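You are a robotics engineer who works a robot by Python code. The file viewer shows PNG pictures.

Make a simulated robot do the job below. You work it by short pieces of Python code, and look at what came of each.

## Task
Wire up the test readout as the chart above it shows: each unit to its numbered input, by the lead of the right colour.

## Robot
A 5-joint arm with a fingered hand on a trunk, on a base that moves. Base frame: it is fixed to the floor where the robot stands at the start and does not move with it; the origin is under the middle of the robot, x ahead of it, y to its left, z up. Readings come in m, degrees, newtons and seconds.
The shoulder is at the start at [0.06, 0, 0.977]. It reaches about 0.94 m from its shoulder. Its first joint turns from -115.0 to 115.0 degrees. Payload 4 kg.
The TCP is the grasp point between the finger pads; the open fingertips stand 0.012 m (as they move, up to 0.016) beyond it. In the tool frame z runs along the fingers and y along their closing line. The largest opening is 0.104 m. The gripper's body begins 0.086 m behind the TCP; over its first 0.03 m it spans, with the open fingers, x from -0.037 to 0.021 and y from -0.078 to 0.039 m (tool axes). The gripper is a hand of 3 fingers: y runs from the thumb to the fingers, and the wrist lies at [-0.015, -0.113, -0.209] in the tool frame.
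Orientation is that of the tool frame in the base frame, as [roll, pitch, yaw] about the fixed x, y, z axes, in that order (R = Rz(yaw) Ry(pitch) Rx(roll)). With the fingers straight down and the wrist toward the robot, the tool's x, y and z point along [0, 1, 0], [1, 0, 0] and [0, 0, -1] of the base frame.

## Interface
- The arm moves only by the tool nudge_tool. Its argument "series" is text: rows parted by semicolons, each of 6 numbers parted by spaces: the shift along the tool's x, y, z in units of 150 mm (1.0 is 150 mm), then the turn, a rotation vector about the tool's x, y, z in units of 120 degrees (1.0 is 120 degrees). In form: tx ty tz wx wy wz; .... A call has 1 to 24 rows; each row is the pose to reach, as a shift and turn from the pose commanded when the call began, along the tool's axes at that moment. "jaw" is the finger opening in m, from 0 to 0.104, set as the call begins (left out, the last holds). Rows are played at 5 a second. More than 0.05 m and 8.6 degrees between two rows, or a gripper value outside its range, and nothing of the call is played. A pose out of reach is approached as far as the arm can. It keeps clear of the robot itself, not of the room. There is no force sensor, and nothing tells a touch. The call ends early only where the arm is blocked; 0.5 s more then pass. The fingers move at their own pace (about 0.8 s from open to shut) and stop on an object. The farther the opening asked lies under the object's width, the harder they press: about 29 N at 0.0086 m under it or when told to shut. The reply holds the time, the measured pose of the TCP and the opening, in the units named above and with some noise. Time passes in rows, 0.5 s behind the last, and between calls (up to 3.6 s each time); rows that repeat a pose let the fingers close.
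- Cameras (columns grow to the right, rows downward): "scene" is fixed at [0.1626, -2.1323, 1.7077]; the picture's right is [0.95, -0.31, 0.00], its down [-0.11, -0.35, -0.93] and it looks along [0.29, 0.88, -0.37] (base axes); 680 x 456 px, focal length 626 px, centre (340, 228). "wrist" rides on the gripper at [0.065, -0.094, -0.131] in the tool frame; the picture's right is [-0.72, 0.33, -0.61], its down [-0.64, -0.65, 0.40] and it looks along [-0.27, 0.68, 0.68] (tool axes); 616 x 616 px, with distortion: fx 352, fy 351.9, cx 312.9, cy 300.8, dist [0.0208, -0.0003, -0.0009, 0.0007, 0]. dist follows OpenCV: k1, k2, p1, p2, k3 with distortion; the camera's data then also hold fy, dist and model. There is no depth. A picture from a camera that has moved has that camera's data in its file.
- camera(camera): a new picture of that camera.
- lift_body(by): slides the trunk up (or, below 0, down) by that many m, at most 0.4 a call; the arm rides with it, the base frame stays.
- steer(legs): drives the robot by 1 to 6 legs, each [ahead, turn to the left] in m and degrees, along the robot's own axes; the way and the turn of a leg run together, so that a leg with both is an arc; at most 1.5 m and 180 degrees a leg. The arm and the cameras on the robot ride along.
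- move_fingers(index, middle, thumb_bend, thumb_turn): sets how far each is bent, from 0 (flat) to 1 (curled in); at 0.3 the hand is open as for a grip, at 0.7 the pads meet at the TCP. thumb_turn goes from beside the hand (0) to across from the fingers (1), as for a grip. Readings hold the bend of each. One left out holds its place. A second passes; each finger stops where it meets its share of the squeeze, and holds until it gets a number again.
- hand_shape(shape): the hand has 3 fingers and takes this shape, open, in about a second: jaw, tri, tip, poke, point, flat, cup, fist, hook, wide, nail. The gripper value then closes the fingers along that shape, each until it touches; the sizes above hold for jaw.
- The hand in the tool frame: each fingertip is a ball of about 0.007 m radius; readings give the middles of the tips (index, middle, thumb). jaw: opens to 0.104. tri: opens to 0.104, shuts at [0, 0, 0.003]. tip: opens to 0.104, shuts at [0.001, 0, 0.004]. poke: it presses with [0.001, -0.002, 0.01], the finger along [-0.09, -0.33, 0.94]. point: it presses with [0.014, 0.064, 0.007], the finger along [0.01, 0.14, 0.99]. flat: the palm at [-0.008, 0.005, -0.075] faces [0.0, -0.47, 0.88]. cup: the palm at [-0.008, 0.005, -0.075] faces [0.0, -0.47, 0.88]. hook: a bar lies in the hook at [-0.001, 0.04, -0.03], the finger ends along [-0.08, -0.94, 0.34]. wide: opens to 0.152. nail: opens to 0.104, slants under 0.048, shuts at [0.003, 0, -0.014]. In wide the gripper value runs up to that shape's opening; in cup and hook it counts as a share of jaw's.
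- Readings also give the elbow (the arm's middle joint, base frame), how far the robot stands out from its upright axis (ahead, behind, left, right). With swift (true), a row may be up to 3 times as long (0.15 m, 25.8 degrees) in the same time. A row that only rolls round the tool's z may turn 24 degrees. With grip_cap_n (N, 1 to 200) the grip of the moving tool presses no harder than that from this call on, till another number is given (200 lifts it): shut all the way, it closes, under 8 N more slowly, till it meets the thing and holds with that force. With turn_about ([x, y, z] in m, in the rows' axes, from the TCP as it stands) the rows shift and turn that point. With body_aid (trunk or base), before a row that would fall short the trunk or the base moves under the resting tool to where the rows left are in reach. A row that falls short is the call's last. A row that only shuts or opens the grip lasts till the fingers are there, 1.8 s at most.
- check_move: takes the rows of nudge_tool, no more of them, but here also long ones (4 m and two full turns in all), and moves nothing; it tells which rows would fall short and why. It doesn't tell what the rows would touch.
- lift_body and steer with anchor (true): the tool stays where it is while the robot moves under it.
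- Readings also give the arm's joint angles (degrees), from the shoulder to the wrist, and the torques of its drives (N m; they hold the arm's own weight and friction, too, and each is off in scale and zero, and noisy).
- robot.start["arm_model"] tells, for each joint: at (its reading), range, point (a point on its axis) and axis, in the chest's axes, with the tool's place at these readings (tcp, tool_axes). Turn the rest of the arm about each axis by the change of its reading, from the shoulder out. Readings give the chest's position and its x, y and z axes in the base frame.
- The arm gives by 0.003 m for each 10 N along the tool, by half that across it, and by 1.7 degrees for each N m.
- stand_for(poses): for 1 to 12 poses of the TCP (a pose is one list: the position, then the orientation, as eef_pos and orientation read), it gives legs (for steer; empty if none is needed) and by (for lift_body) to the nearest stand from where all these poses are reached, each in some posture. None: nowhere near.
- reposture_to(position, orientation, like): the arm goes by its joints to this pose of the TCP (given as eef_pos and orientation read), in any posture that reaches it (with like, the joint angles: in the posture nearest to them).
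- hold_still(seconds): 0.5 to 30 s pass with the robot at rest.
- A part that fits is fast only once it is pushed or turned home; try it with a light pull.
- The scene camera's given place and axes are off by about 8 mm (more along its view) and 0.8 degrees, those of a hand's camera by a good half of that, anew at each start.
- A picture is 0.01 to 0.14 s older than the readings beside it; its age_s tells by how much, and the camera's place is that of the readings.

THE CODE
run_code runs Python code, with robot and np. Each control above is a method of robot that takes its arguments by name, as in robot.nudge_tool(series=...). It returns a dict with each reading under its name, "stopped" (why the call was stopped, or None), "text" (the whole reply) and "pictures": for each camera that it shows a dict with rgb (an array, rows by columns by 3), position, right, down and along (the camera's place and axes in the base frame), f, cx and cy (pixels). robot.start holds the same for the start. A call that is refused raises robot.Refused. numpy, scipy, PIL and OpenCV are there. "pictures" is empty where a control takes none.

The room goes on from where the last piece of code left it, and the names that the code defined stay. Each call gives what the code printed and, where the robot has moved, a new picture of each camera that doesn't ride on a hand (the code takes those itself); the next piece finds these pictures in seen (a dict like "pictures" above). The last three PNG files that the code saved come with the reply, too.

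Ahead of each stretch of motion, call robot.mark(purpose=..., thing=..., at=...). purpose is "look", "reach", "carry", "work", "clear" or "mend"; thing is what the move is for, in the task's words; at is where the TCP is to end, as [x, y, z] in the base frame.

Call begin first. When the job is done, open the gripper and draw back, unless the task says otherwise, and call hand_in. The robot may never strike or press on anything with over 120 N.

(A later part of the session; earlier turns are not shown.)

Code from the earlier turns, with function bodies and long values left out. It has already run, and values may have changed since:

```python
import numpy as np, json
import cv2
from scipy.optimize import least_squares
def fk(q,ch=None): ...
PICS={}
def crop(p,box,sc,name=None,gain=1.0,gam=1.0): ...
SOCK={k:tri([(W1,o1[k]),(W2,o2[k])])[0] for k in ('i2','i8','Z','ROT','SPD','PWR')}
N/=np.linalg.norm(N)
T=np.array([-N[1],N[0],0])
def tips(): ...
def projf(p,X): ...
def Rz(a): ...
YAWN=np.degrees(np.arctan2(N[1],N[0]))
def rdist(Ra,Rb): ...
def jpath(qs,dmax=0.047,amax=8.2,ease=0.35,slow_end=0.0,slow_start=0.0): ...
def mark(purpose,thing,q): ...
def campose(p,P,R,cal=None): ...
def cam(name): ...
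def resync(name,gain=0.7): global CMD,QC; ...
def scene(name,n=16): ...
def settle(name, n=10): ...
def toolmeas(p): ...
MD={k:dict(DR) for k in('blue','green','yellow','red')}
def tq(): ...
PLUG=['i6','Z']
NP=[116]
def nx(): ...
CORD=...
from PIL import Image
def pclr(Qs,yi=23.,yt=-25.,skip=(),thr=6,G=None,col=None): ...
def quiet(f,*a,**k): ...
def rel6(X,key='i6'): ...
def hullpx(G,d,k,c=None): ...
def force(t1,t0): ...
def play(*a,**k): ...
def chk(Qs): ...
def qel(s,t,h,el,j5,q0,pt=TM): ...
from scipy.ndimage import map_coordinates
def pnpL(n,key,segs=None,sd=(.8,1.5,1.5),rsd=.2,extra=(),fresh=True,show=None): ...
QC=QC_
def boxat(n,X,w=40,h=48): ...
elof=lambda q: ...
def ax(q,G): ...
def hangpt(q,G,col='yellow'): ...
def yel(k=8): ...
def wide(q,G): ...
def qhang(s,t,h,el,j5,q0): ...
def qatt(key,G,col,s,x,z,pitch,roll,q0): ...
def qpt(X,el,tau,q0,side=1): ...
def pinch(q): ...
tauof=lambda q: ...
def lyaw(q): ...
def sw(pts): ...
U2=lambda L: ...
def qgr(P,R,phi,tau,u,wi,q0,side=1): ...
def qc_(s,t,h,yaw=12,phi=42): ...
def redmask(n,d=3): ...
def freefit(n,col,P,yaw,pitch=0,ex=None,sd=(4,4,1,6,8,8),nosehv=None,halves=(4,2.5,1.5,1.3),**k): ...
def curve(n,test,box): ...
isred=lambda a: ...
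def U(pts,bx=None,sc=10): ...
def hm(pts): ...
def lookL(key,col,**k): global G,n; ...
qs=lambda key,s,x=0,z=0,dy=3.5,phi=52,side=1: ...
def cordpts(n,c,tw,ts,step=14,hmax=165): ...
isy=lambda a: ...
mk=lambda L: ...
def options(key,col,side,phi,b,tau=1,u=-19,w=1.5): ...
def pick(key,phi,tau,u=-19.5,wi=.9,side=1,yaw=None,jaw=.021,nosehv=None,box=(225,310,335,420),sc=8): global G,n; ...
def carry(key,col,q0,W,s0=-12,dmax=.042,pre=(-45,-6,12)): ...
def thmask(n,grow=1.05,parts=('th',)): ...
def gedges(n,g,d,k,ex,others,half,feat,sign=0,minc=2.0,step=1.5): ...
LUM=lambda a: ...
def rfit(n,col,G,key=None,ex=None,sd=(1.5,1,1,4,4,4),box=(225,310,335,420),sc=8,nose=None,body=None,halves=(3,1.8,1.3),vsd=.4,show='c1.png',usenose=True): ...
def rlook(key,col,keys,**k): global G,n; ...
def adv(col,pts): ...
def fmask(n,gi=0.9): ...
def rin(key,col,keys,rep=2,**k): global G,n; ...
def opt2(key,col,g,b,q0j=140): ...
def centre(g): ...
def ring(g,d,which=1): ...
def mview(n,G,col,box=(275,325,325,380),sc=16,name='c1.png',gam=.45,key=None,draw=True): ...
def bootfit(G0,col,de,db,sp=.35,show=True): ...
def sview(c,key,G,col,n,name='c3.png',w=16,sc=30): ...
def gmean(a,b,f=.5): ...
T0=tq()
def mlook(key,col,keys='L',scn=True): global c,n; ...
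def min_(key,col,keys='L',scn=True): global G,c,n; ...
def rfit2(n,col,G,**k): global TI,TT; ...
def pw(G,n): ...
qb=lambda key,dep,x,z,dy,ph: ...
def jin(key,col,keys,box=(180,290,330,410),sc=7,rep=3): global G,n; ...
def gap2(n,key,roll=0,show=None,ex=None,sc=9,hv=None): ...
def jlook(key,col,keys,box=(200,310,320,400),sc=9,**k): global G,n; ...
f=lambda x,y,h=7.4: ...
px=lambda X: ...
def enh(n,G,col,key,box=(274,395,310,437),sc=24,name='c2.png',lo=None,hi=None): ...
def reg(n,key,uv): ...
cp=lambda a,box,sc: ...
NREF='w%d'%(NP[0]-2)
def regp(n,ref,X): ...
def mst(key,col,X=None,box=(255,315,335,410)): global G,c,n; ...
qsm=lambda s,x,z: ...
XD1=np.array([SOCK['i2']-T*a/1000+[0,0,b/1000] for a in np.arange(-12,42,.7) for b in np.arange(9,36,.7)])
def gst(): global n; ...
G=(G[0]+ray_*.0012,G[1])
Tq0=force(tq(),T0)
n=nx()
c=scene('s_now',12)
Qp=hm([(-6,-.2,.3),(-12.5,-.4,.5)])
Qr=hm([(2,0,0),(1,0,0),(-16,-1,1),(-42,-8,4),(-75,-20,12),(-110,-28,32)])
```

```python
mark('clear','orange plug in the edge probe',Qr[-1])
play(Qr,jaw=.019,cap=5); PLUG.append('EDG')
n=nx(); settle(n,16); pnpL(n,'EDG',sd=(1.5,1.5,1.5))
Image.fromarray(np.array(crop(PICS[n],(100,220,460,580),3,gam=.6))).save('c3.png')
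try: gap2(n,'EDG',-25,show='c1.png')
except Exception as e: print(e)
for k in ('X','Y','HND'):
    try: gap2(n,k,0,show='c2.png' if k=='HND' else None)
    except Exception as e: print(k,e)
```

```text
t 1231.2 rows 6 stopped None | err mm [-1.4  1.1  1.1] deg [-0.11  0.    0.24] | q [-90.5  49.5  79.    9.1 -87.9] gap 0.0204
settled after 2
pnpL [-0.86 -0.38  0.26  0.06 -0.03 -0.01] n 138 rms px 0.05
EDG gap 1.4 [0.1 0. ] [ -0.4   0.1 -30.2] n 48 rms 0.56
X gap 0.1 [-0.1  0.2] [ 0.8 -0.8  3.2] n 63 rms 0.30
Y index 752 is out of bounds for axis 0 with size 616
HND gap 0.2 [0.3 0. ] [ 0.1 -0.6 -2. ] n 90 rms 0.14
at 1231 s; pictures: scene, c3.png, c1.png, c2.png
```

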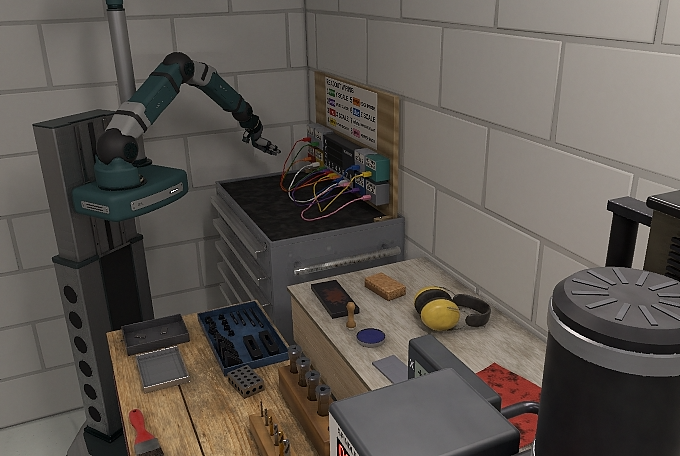

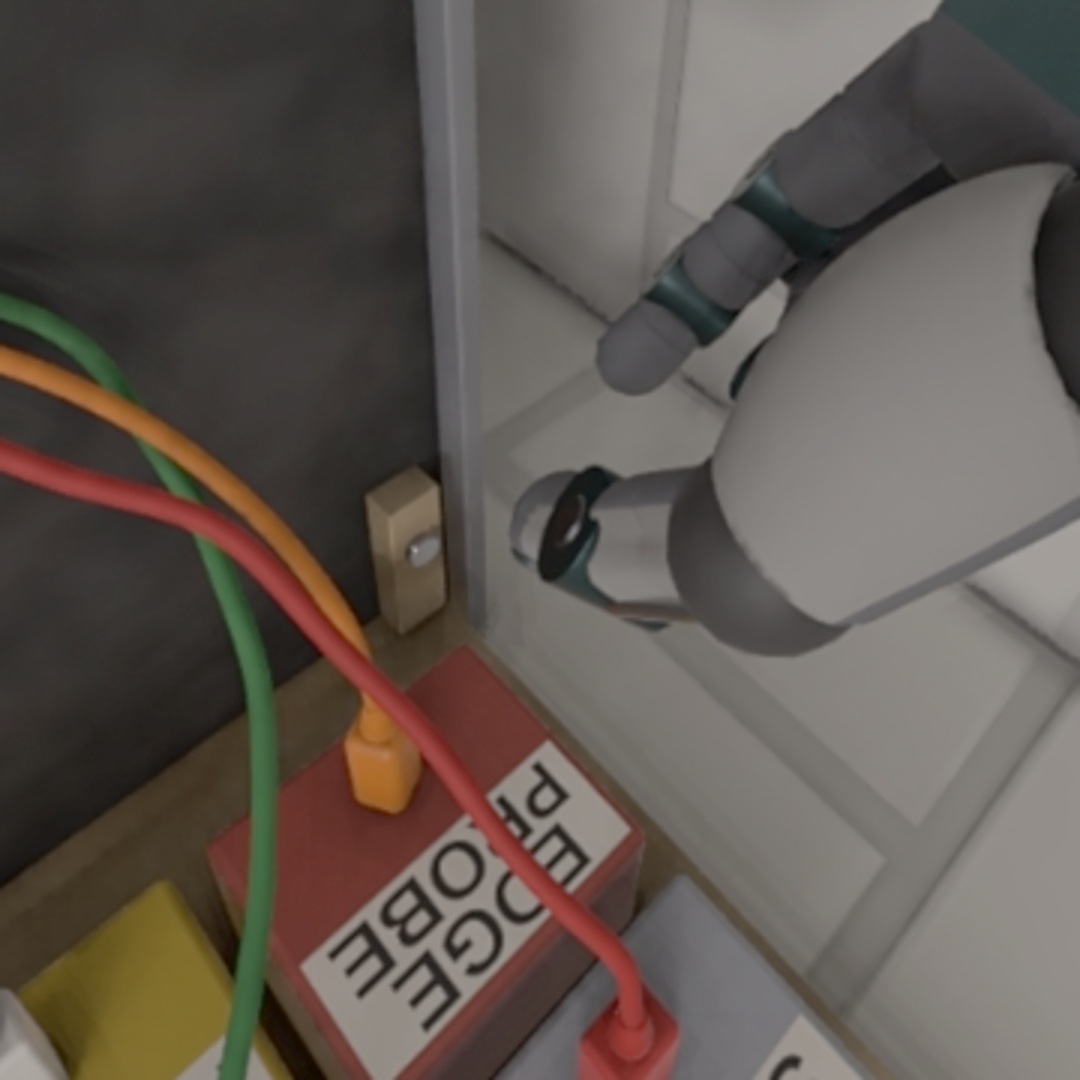

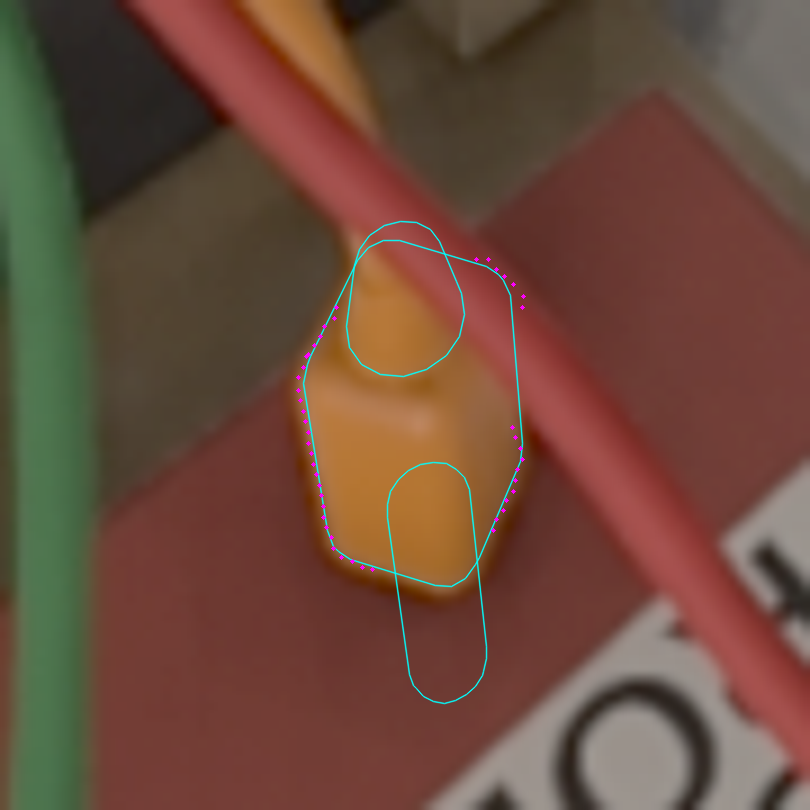

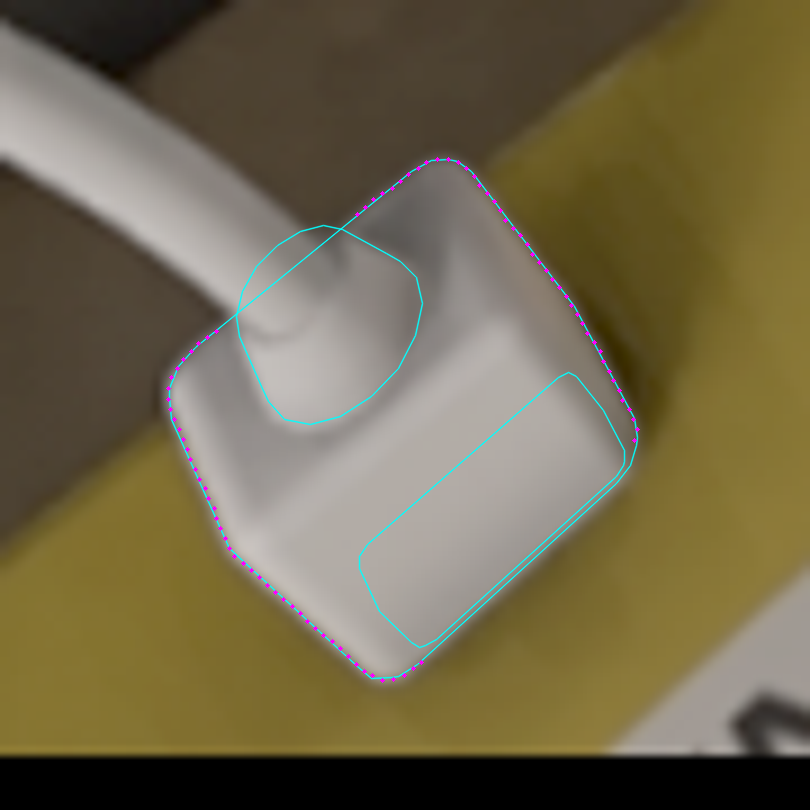

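```python
ex=fmask(n,1.1).copy(); print(ex.dtype,ex.shape); bx=boxat(n,SOCK['EDG']-N*.015,45,45)
m=np.zeros(ex.shape,np.uint8); cv2.fillPoly(m,[np.round(cp([(100,0),(300,0),(810,560),(810,810),(720,810),(520,455),(335,250)],bx,9)).astype(np.int32)],1); ex=np.logical_or(ex,m>0)
gap2(n,'EDG',-28,show='c1.png',ex=ex)
c=scene('s_end',30)
box=(300,132,380,205); A=[np.array(crop(dict(rgb=PICS[k]['rgb']),box,9,gam=.7)) for k in ('s_p1','s_end')]
Image.fromarray(np.hstack(A)).save('c2.png')
resync(n,1)
for tgt in ((-.20,-.16,200,45,-105),(-.22,-.20,210,50,-110),(-.24,-.22,230,50,-110)):
    q=qel(*tgt,QC); cm=campose(PICS[n],*fk(q)); print(q.round(0),{k:projf(cm,SOCK[k])[0].round(0).tolist() for k in ('Y','i1','i5','i7','i8','SPD','Z','ROT','PWR')},pclr([q],50,-55,thr=10))
```

```text
uint8 (616, 616)
EDG gap 0.3 [-0.  0.] [  0.4  -0.5 -27.8] n 34 rms 0.13
[ -68.   14.  124.   -3. -105.] {'Y': [410.0, 340.0], 'i1': [325.0, 322.0], 'i5': [236.0, 371.0], 'i7': [182.0, 401.0], 'i8': [152.0, 418.0], 'SPD': [78.0, 460.0], 'Z': [100.0, 545.0], 'ROT': [-28.0, 632.0], 'PWR': [-35.0, 523.0]} []
[ -65.   10.  125.    5. -110.] {'Y': [443.0, 347.0], 'i1': [362.0, 328.0], 'i5': [280.0, 369.0], 'i7': [232.0, 393.0], 'i8': [206.0, 405.0], 'SPD': [143.0, 437.0], 'Z': [162.0, 511.0], 'ROT': [59.0, 572.0], 'PWR': [53.0, 483.0]} []
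[ -63.    5.  128.    7. -110.] {'Y': [445.0, 334.0], 'i1': [368.0, 317.0], 'i5': [292.0, 356.0], 'i7': [249.0, 378.0], 'i8': [226.0, 390.0], 'SPD': [171.0, 418.0], 'Z': [192.0, 482.0], 'ROT': [105.0, 533.0], 'PWR': [94.0, 458.0]} []
at 1231 s; pictures: c1.png, c2.png
```

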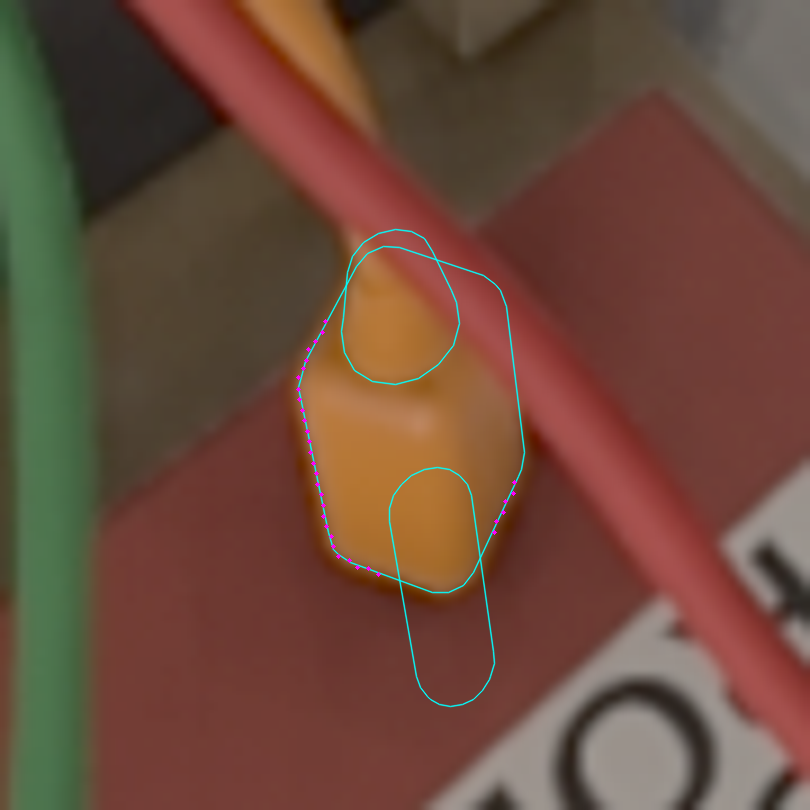

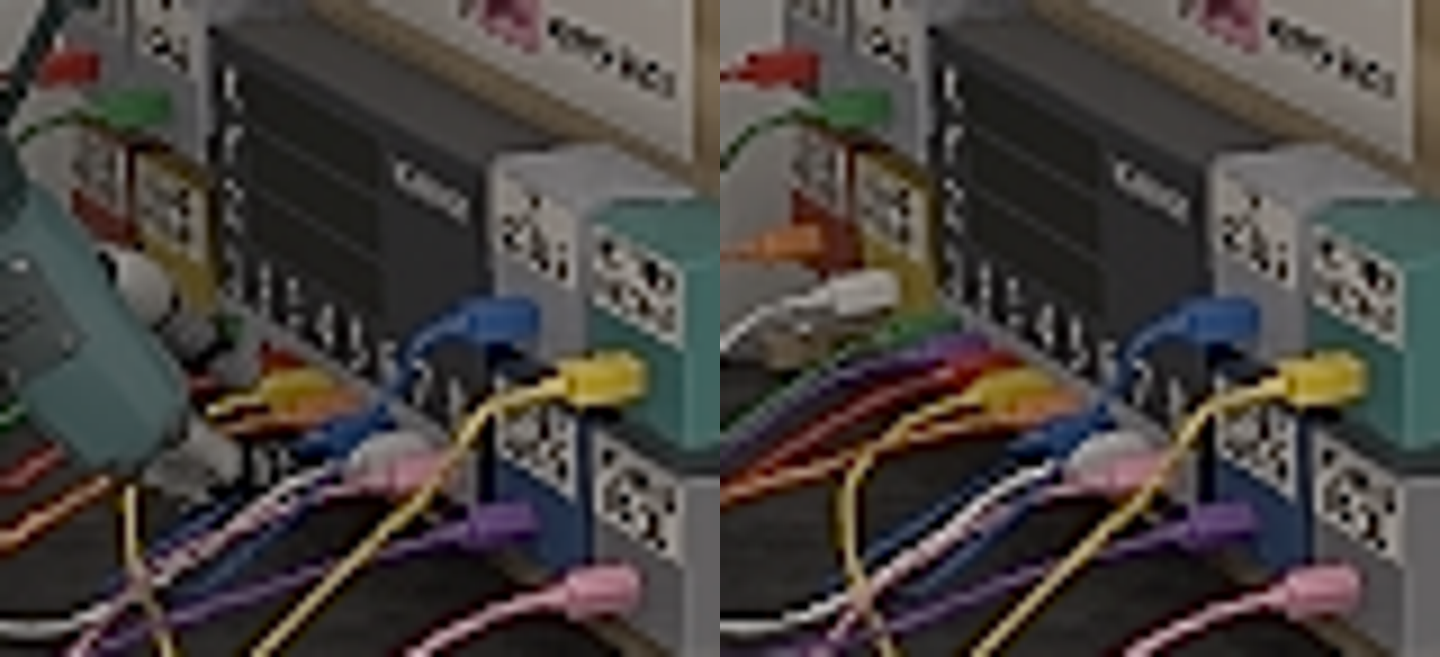

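```python
qA=qel(-.175,.03,160,elof(QC)+3,-95,QC); qB=qel(-.205,-.14,190,45,-105,qA); qF=qel(-.30,-.16,230,45,-105,qB)
cm=campose(PICS[n],*fk(qA)); print({k:projf(cm,SOCK[k])[0].round(0).tolist() for k in ('Y','HND','i1','i3','i5')})
Qs=jpath([QC,qA,qB,qF],dmax=.045); print(len(Qs),pclr(Qs,19,-20,thr=8),chk(Qs)[:30])
iA=int(np.argmin([np.abs(q-qA).sum() for q in Qs]))+1; iB=int(np.argmin([np.abs(q-qB).sum() for q in Qs]))+1; print(iA,iB)
mark('clear','test readout',qF)
play(Qs[:iA]); nA=nx(); settle(nA,16); pnpL(nA,'Y',sd=(1.5,1.5,1.5))
for k in ('Y','HND'):
    try: gap2(nA,k,0,show='c1.png' if k=='Y' else None)
    except Exception as e: print(k,e)
play(Qs[iA:iB]); nB=nx(); settle(nB,24)
XA=np.array([SOCK['i2']-T*a/1000+[0,0,b/1000] for a in np.arange(50,135,.9) for b in np.arange(9,36,.9)]); print(projf(cam(nB),XA).min(0),projf(cam(nB),XA).max(0))
Image.fromarray(PICS[nB]['rgb'].astype(np.uint8)).resize((1232,1232),Image.LANCZOS).save('c3.png')
Image.fromarray(PICS[nA]['rgb'].astype(np.uint8)).resize((924,924),Image.LANCZOS).save('c2.png')
```

```text
{'Y': [288.0, 498.0], 'HND': [238.0, 428.0], 'i1': [165.0, 474.0], 'i3': [81.0, 527.0], 'i5': [-29.0, 597.0]}
11 [] every row is in reach
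fingerti
4 8
t 1232.9 rows 4 stopped None | err mm [-0.3  2.2  0.6] deg [ 0.1   0.22 -0.08] | q [-83.8  29.8 103.    8.1 -95.3] gap 0.0204
settled after 2
pnpL [ 0.28 -0.99 -0.46 -0.06  0.02 -0.04] n 81 rms px 0.08
Y gap 0.3 [-0.1  0.1] [-0.   0.5 -0.4] n 45 rms 0.23
HND gap 0.3 [ 0.4 -0.2] [ 0.6 -0.3  1. ] n 46 rms 0.13
t 1234.3 rows 4 stopped None | err mm [-0.7  1.9  0. ] deg [ 0.17  0.32 -0.01] | q [ -70.7   15.5  124.    -4.3 -104.6] gap 0.0204
settled after 5
[180.7217 381.4261] [266.7364 445.2198]
at 1234 s; pictures: scene, c1.png, c3.png, c2.png
```

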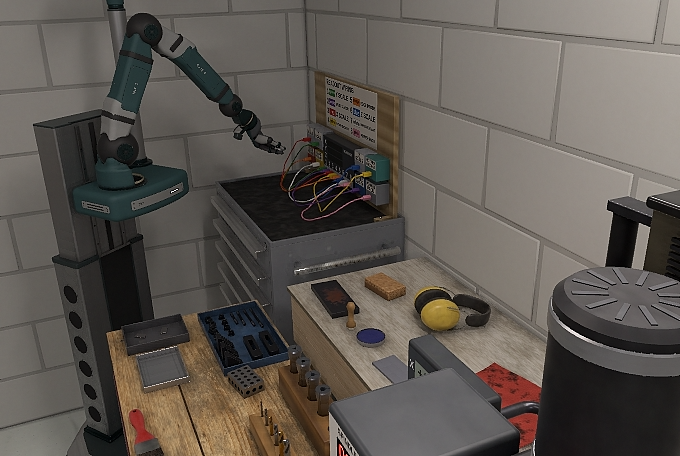

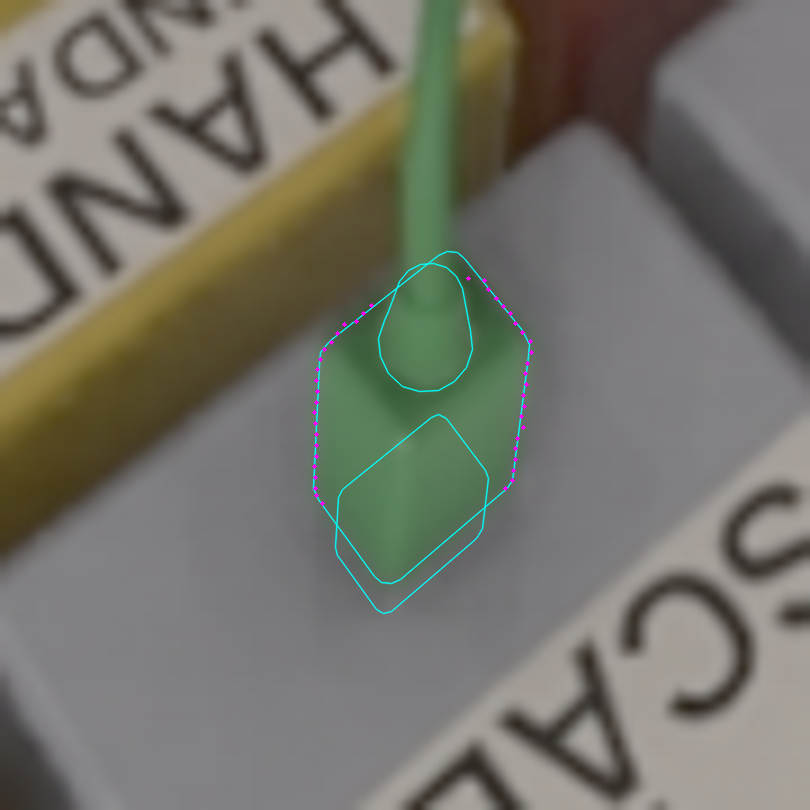

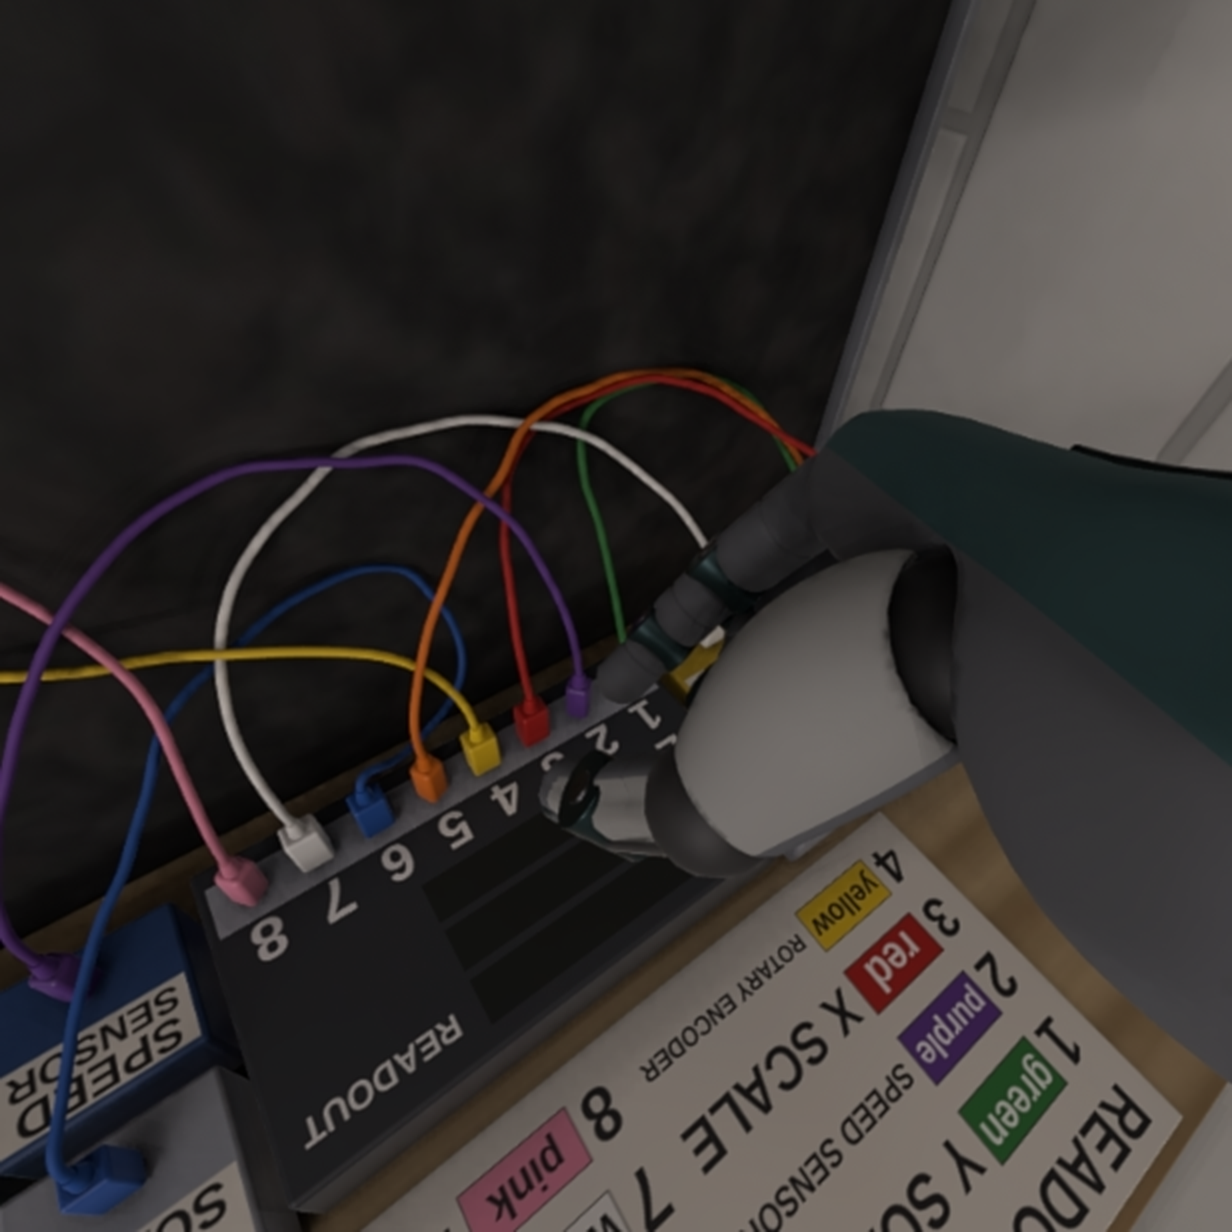

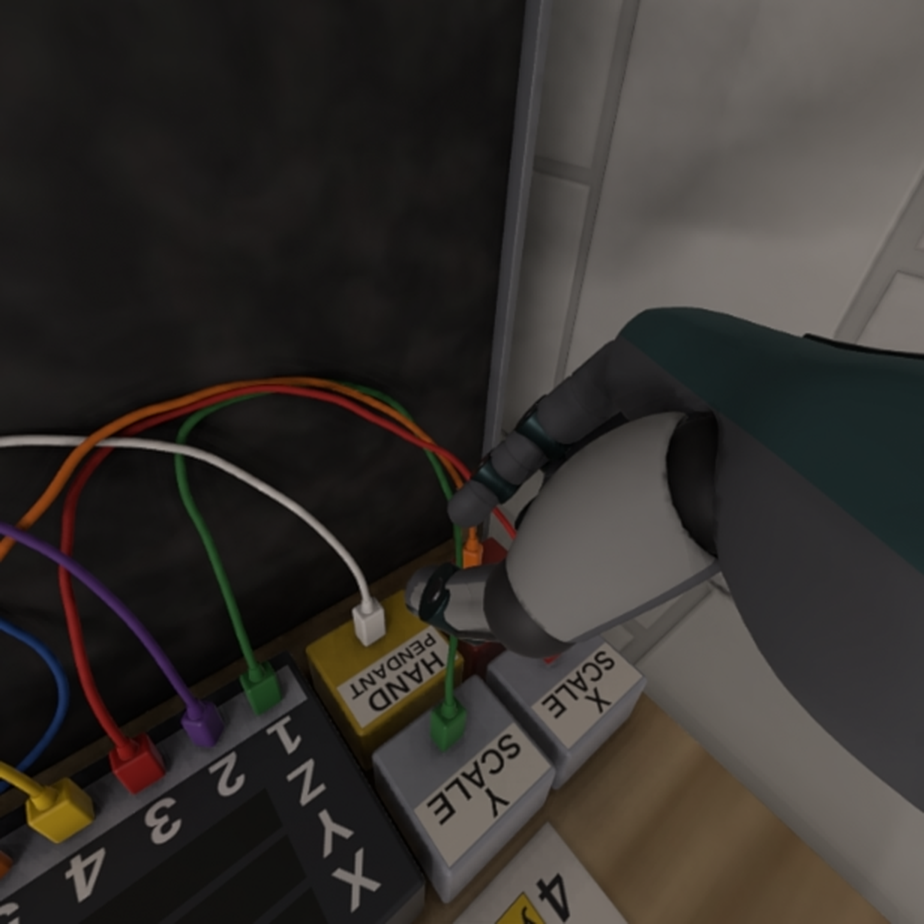

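```python
print('tm' in PICS['w582'])
XA=np.array([SOCK['i5']-T*a/1000+[0,0,b/1000] for a in np.arange(-10,103,.8) for b in np.arange(10,36,.8)]); regp(nB,'w582',XA)
for k,r_ in (('i2',-39),('i3',0),('i4',0),('i5',59),('i6',0),('i7',0),('i8',45)):
    try: gap2(nB,k,r_,show={'i5':'c1.png','i7':'c2.png'}.get(k),sc=10)
    except Exception as e: print(k,e)
regp(nA,NREF,XD1)
for k,r_ in (('i1',0),('i2',-39),('i3',0)):
    try: gap2(nA,k,r_)
    except Exception as e: print(k,e)
c=scene('s_end',30)
def shift(k,a='s_p1',b='s_end'):
    u=projf(c,SOCK[k]-N*.014)[0]; x0,y0=int(round(u[0])),int(round(u[1])); A=PICS[a]['rgb'].astype(float); B=PICS[b]['rgb'].astype(float); Y,X=np.mgrid[y0-2:y0+3,x0-6:x0+7]
    f=lambda d:np.concatenate([(map_coordinates(B[...,j],[Y+d[1],X+d[0]],order=3)*d[2]-A[Y,X,j]).ravel() for j in range(3)])
    r=least_squares(f,[0.01,0.01,1]); print(k,'shift px',r.x[:2].round(2))
for k in ('SPD','Z','ROT','PWR','i8','Y'): shift(k)
crop(PICS[nB],(0,300,330,616),4,gam=.55).save('c3.png')
```

```text
True
regp [ 1.2  -0.76 -0.79] res 0.15
i2 gap 0.6 [ 0.3 -0.2] [  0.5  -0.1 -43.2] n 31 rms 0.55
i3 gap 0.1 [ 0.2 -0.1] [ 0.8 -0.4 -3.1] n 33 rms 0.20
i4 gap -0.2 [ 0.3 -0.1] [ 1.6 -0.4  2.4] n 35 rms 0.23
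i5 gap -0.2 [ 0. -0.] [ 0.1  0.1 55.8] n 35 rms 0.21
i6 gap -0.5 [0.1 0. ] [0.6 0.2 2.6] n 43 rms 0.30
i7 gap 1.6 [0.2 0. ] [1.5 0.1 0.1] n 44 rms 0.16
i8 gap -0.4 [0. 0.] [-0.7  0.  48. ] n 45 rms 0.24
regp [ 1.65 -1.25 -1.17] res 0.16
i1 gap 0.2 [ 0.2 -0. ] [0.3 0.4 2.4] n 55 rms 0.30
i2 gap -0.0 [ 0.2 -0. ] [  1.    0.1 -40.4] n 52 rms 0.28
i3 gap 0.2 [0. 0.] [0.1 0.  1.7] n 58 rms 0.19
SPD shift px [-0.02 -0.02]
Z shift px [-0.02 -0.  ]
ROT shift px [-0.01 -0.01]
PWR shift px [0.03 0.01]
i8 shift px [0.03 0.04]
Y shift px [ 0.01 -0.02]
at 1234 s; pictures: c1.png, c2.png, c3.png
```

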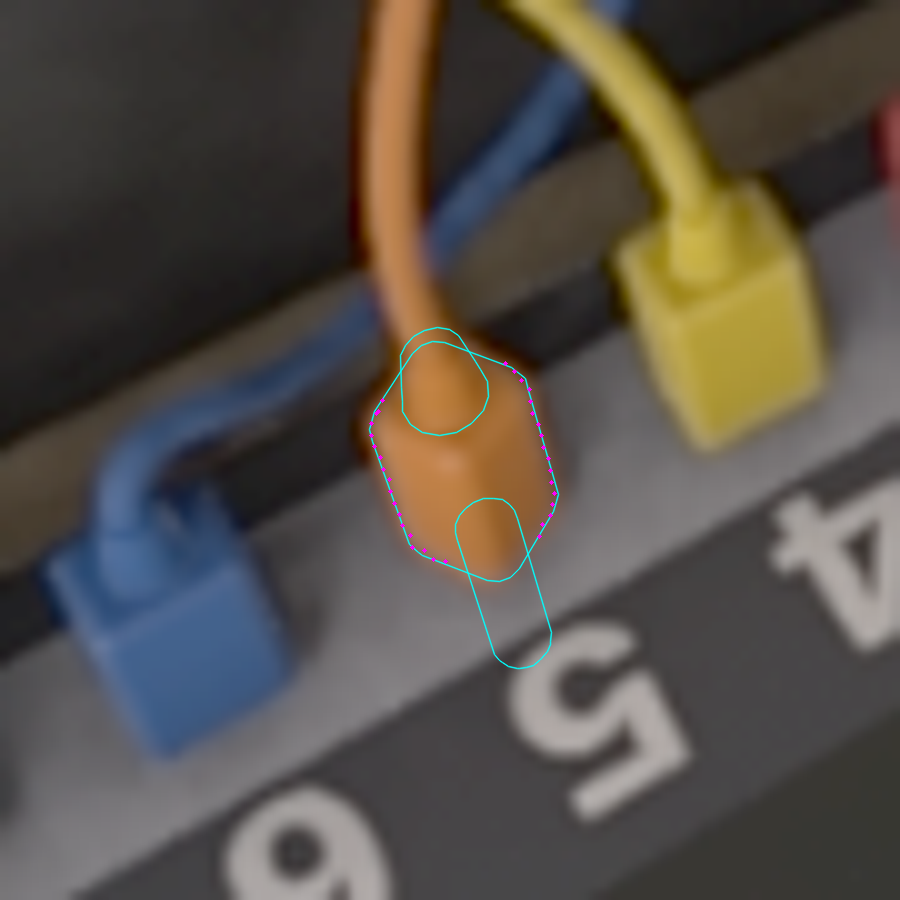

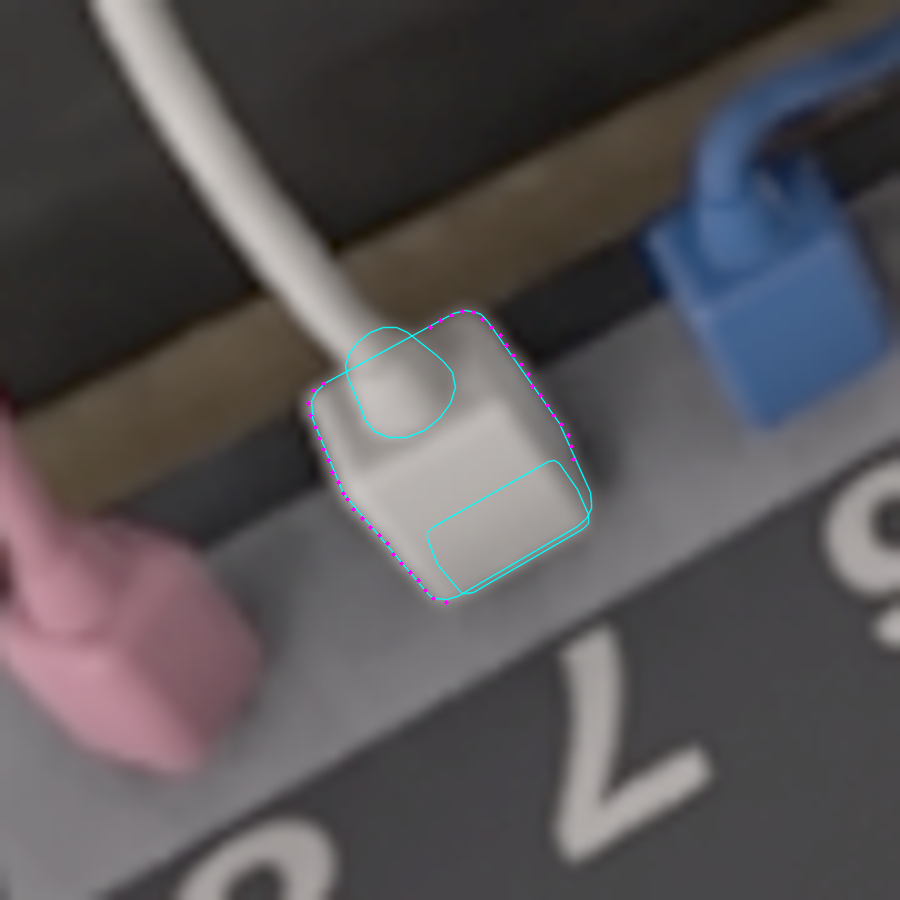

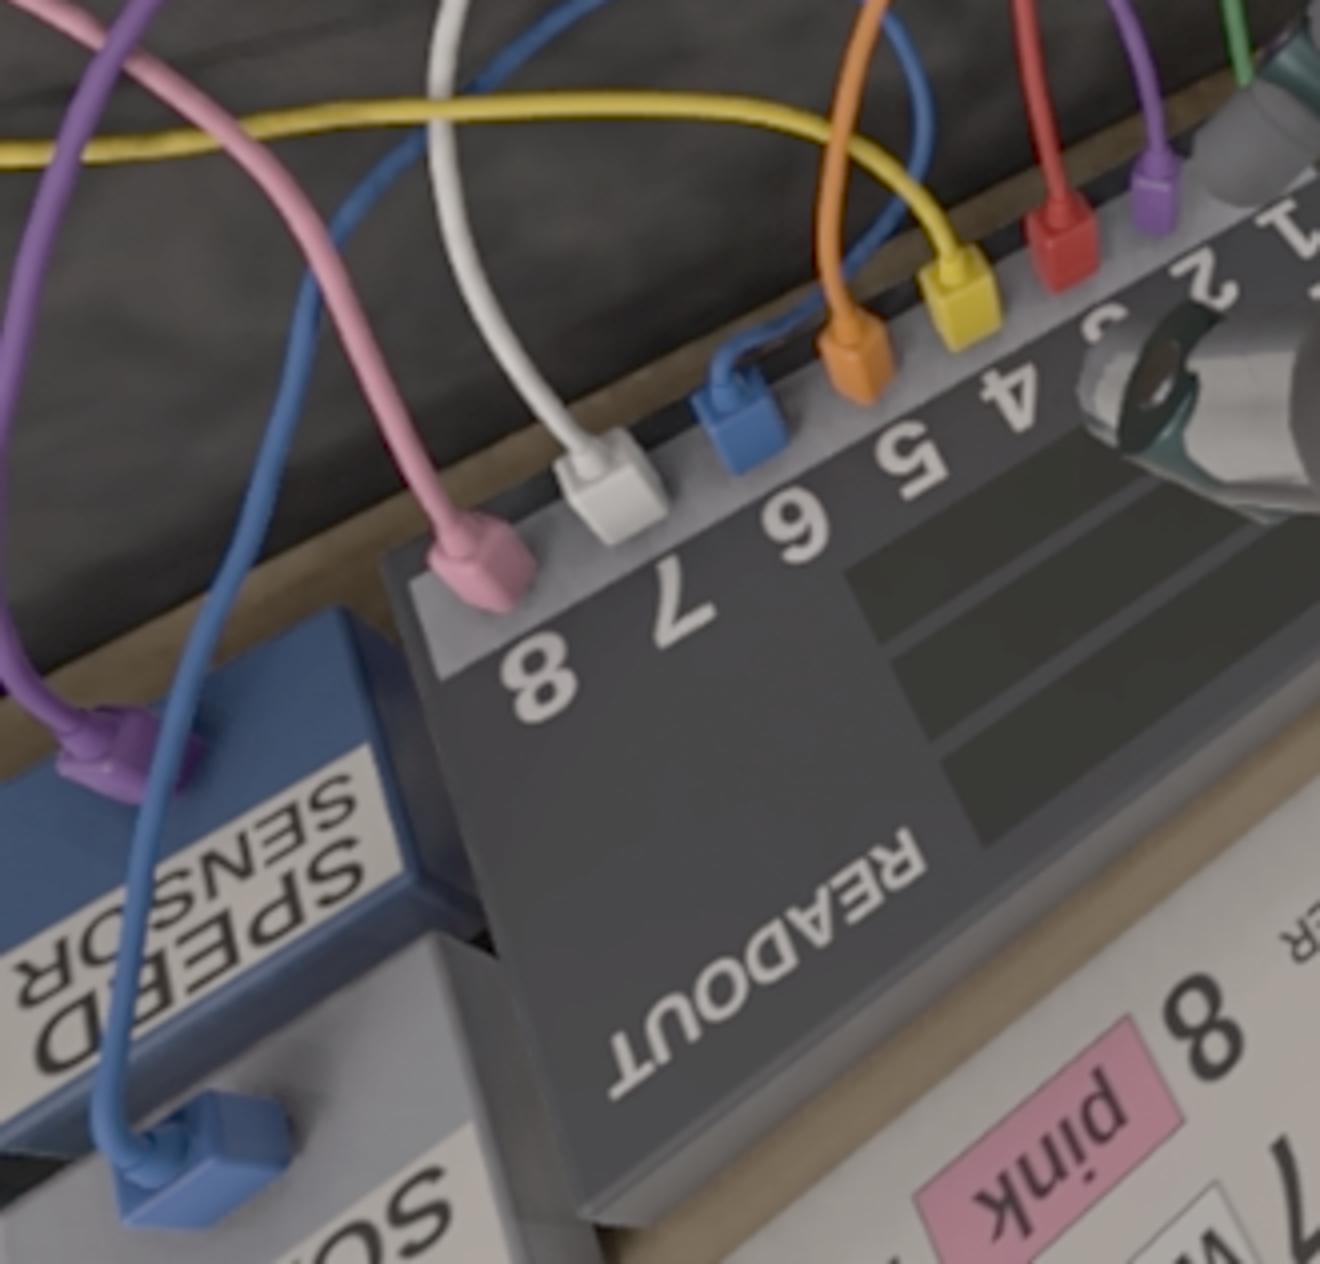

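```python
print(MD['white'],NP)
def inview(nm,k):
    try:
        u=projf(cam(nm),np.array([SOCK[k],SOCK[k]-N*.03])); d_=np.linalg.norm(cam(nm)['position']-SOCK[k]); return (u.min()>15 and u.max()<600),round(d_,2),u[0].round(0)
    except Exception as e: return False,0,0
for i in list(range(520,561,2))+[564,566,582,586,588,590,592]:
    nm='w%d'%i
    if nm not in PICS: continue
    ok,d_,u=inview(nm,'i7')
    if ok and d_<.26 and u[0]<260:
        print(nm,'t',PICS[nm]['st'].get('time_s'),d_,u,'reg' if 'tm' in PICS[nm] else '',end=' ')
        try:
            a=quiet(gap2,nm,'i6',0); Pt,Rt=toolmeas(PICS[nm]); g6=-rel6(Pt+Rt@a[0],'i6')[0]; print('i6 %.1f'%g6,end=' '); gap2(nm,'i7',0)
        except Exception as e: print(e)
gap2('w582','i7',0,show='c1.png',sc=10)
```

```text
{'L': 0.0282, 'W': 0.0164, 'H': 0.0132, 'Ln': 0.0086, 'Wn': 0.0131, 'Hn': 0.0047, 'rr': 0.0023, 'rn': 0.0008, 'lt': 0.0015, 'tp': 0.0007, 'bv': 0.0004, 'Lb': 0.0088, 'rb0': 0.004, 'rb1': 0.003, 'rc': 0.0023, 'ch': 0.0012} [625]
w540 t None 0.2 [235. 412.] reg i6 -0.5 i7 gap 0.4 [ 0.2 -0.1] [ 2.6 -1.3  1.2] n 98 rms 0.25
w542 t None 0.2 [250. 417.] reg i6 -0.5 i7 gap 0.3 [ 0.2 -0.2] [ 2.2 -1.5  1.8] n 102 rms 0.32
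w564 t None 0.2 [210. 236.]  i6 0.2 i7 gap 1.2 [-0. -0.] [ 1.8  0.2 -1.2] n 100 rms 0.34
w566 t None 0.2 [216. 235.] reg i6 -0.2 i7 gap 1.1 [ 0.1 -0.1] [2.1 0.1 0.4] n 103 rms 0.46
w582 t None 0.24 [215. 267.] reg i6 -0.1 i7 gap 1.3 [ 0.2 -0.1] [ 2.2 -0.2  0.7] n 83 rms 0.37
w586 t None 0.24 [185. 539.] reg index 619 is out of bounds for axis 0 with size 616
w588 t None 0.24 [202. 548.] reg index 631 is out of bounds for axis 0 with size 616
w590 t None 0.23 [248. 559.] reg index 646 is out of bounds for axis 0 with size 616
i7 gap 1.3 [ 0.2 -0.1] [ 2.2 -0.2  0.7] n 83 rms 0.37
at 1234 s; pictures: c1.png
```

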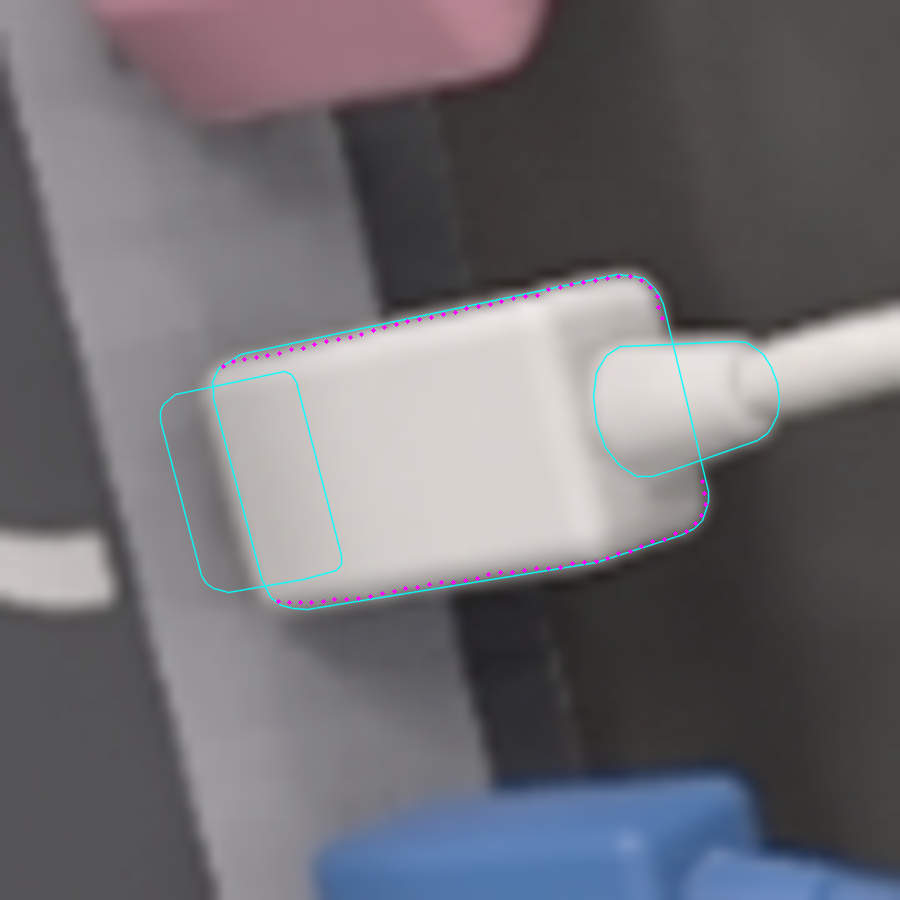

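```python
try:
    resync(nB,1)
    CORD['purple']=mk([(-.037,-.321,.07),(-.09,-.305,.055),(-.15,-.275,.035),(-.18,-.23,.02),(-.18,-.17,.025),(-.14,-.11,.04),(-.09,-.075,.055),(-.037,-.066,.07)])
    qsm=lambda s,x,z:qs('i7',s,x,z,dy=0,phi=56,side=-1)
    qa,qd=qsm(-58,-17,26),qsm(-35,0,0)
    print(qd.round(0),[c_[:3] for c_ in pclr([qsm(-45,0,-.8),qd],10,-11,thr=3)])
    Qs=jpath([QC,qsm(-100,-30,85),qa],dmax=.042,slow_end=.012); cl=pclr(Qs,14,-15,thr=2); print(len(Qs),cl); t_=chk(Qs); print(t_[:30])
    hard=[c_ for c_ in pclr([qsm(-45,0,-.8),qd],10,-11,thr=-1)+cl if c_[2][0]!='~' and c_[2]!='in i7' and c_[0]<-1]
    assert t_.startswith('every') and not hard, hard
    X7=np.array([SOCK['i7']-T*a/1000+[0,0,b/1000] for a in np.arange(-8,42,.7) for b in np.arange(12,36,.7)])
    def wst(show='c1.png'):
        global n
        n=nx(); settle(n); regp(n,'w582',X7); Pt,Rt=toolmeas(PICS[n]); tp_=[rel6(Pt+Rt@t_,'i7') for t_ in tips()[[0,2]]]
        print('force',(force(tq(),T0)-Tq0).round(1),'tips',np.round(tp_,1).tolist())
        if show:
            im=np.array(crop(PICS[n],(220,320,350,470),7,gam=.7)); px=lambda U_:np.round((U_-[220,320]+.5)*7).astype(np.int32); g=(Rt.T@(SOCK['i7']-Pt),Rt.T@Rz(YAWN))
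            for j in (0,2): cv2.polylines(im,[px(hullpx(g,MD['white'],j))],True,(255,0,255),1,cv2.LINE_AA)
            Image.fromarray(im).save(show)
        return (tp_[0]+tp_[1])/2
    mark('mend','white plug, press home again in input 7',qd)
    play(Qs,jaw=.014,cap=6.5); wst(None); resync(n,1)
    play([qsm(-50,-6,8),qsm(-45,0,-.8)]); Tq0=force(tq(),T0); m_=wst('c2.png'); print('mid',m_.round(1))
    assert abs(m_[1])<4 and abs(m_[2])<4 and abs(m_[0]+45)<3.5
    dx,dz,d0=-m_[1],-m_[2],-44.4-m_[0]
    play(hm([(d0+1,dx,dz-.2),(d0+4,dx,dz),(d0+9,dx,dz),(d0+14,dx,dz),(d0+18.5,dx-.2,dz)]),jaw=.0075,cap=200)
    wst('c1.png')
except Exception as e:
    import traceback; traceback.print_exc()
```

```text
[ -60.   49.   90.   -1. -124.] [(-1.7, 'idx1', '~white'), (-1.5, 'th1', 'in i7'), (-0.8, 'idx1', 'in i7'), (1.3, 'th1', '~white'), (2.1, 'idx2', '~white')]
7 []
every row is in reach
fingerti
t 1236.8 rows 7 stopped None | err mm [-1.1 -0.8  2.3] deg [-0.01 -0.34 -0.02] | q [ -61.7   43.1   96.2   -1.6 -121.6] gap 0.0142
regp [ 0.38 -1.73 -0.97] res 0.07
force [-7.2  2.5  9.4] tips [[-57.9, -24.8, 17.0], [-59.3, -5.4, 36.9]]
t 1237.6 rows 2 stopped None | err mm [0.6 0.4 1.4] deg [ 0.06 -0.26  0.13] | q [ -60.3   47.9   92.4   -2.3 -123.5] gap 0.0142
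regp [-0.15 -1.05 -0.4 ] res 0.10
force [0. 0. 0.] tips [[-43.5, -9.7, -10.6], [-44.8, 9.3, 9.7]]
mid [-44.1  -0.2  -0.5]
t 1239.7 rows 5 stopped None | err mm [-2.6 -0.9  1.2] deg [ 0.06  0.06 -0.03] | q [ -60.1   49.9   88.2    0.2 -123.6] gap 0.0072
settled after 3
regp [ 0.04 -1.05 -0.64] res 0.13
force [-5.3  1.1 -0.3] tips [[-27.9, -8.2, -12.0], [-29.7, 11.9, 9.6]]
at 1240 s; pictures: scene, c2.png, c1.png
```

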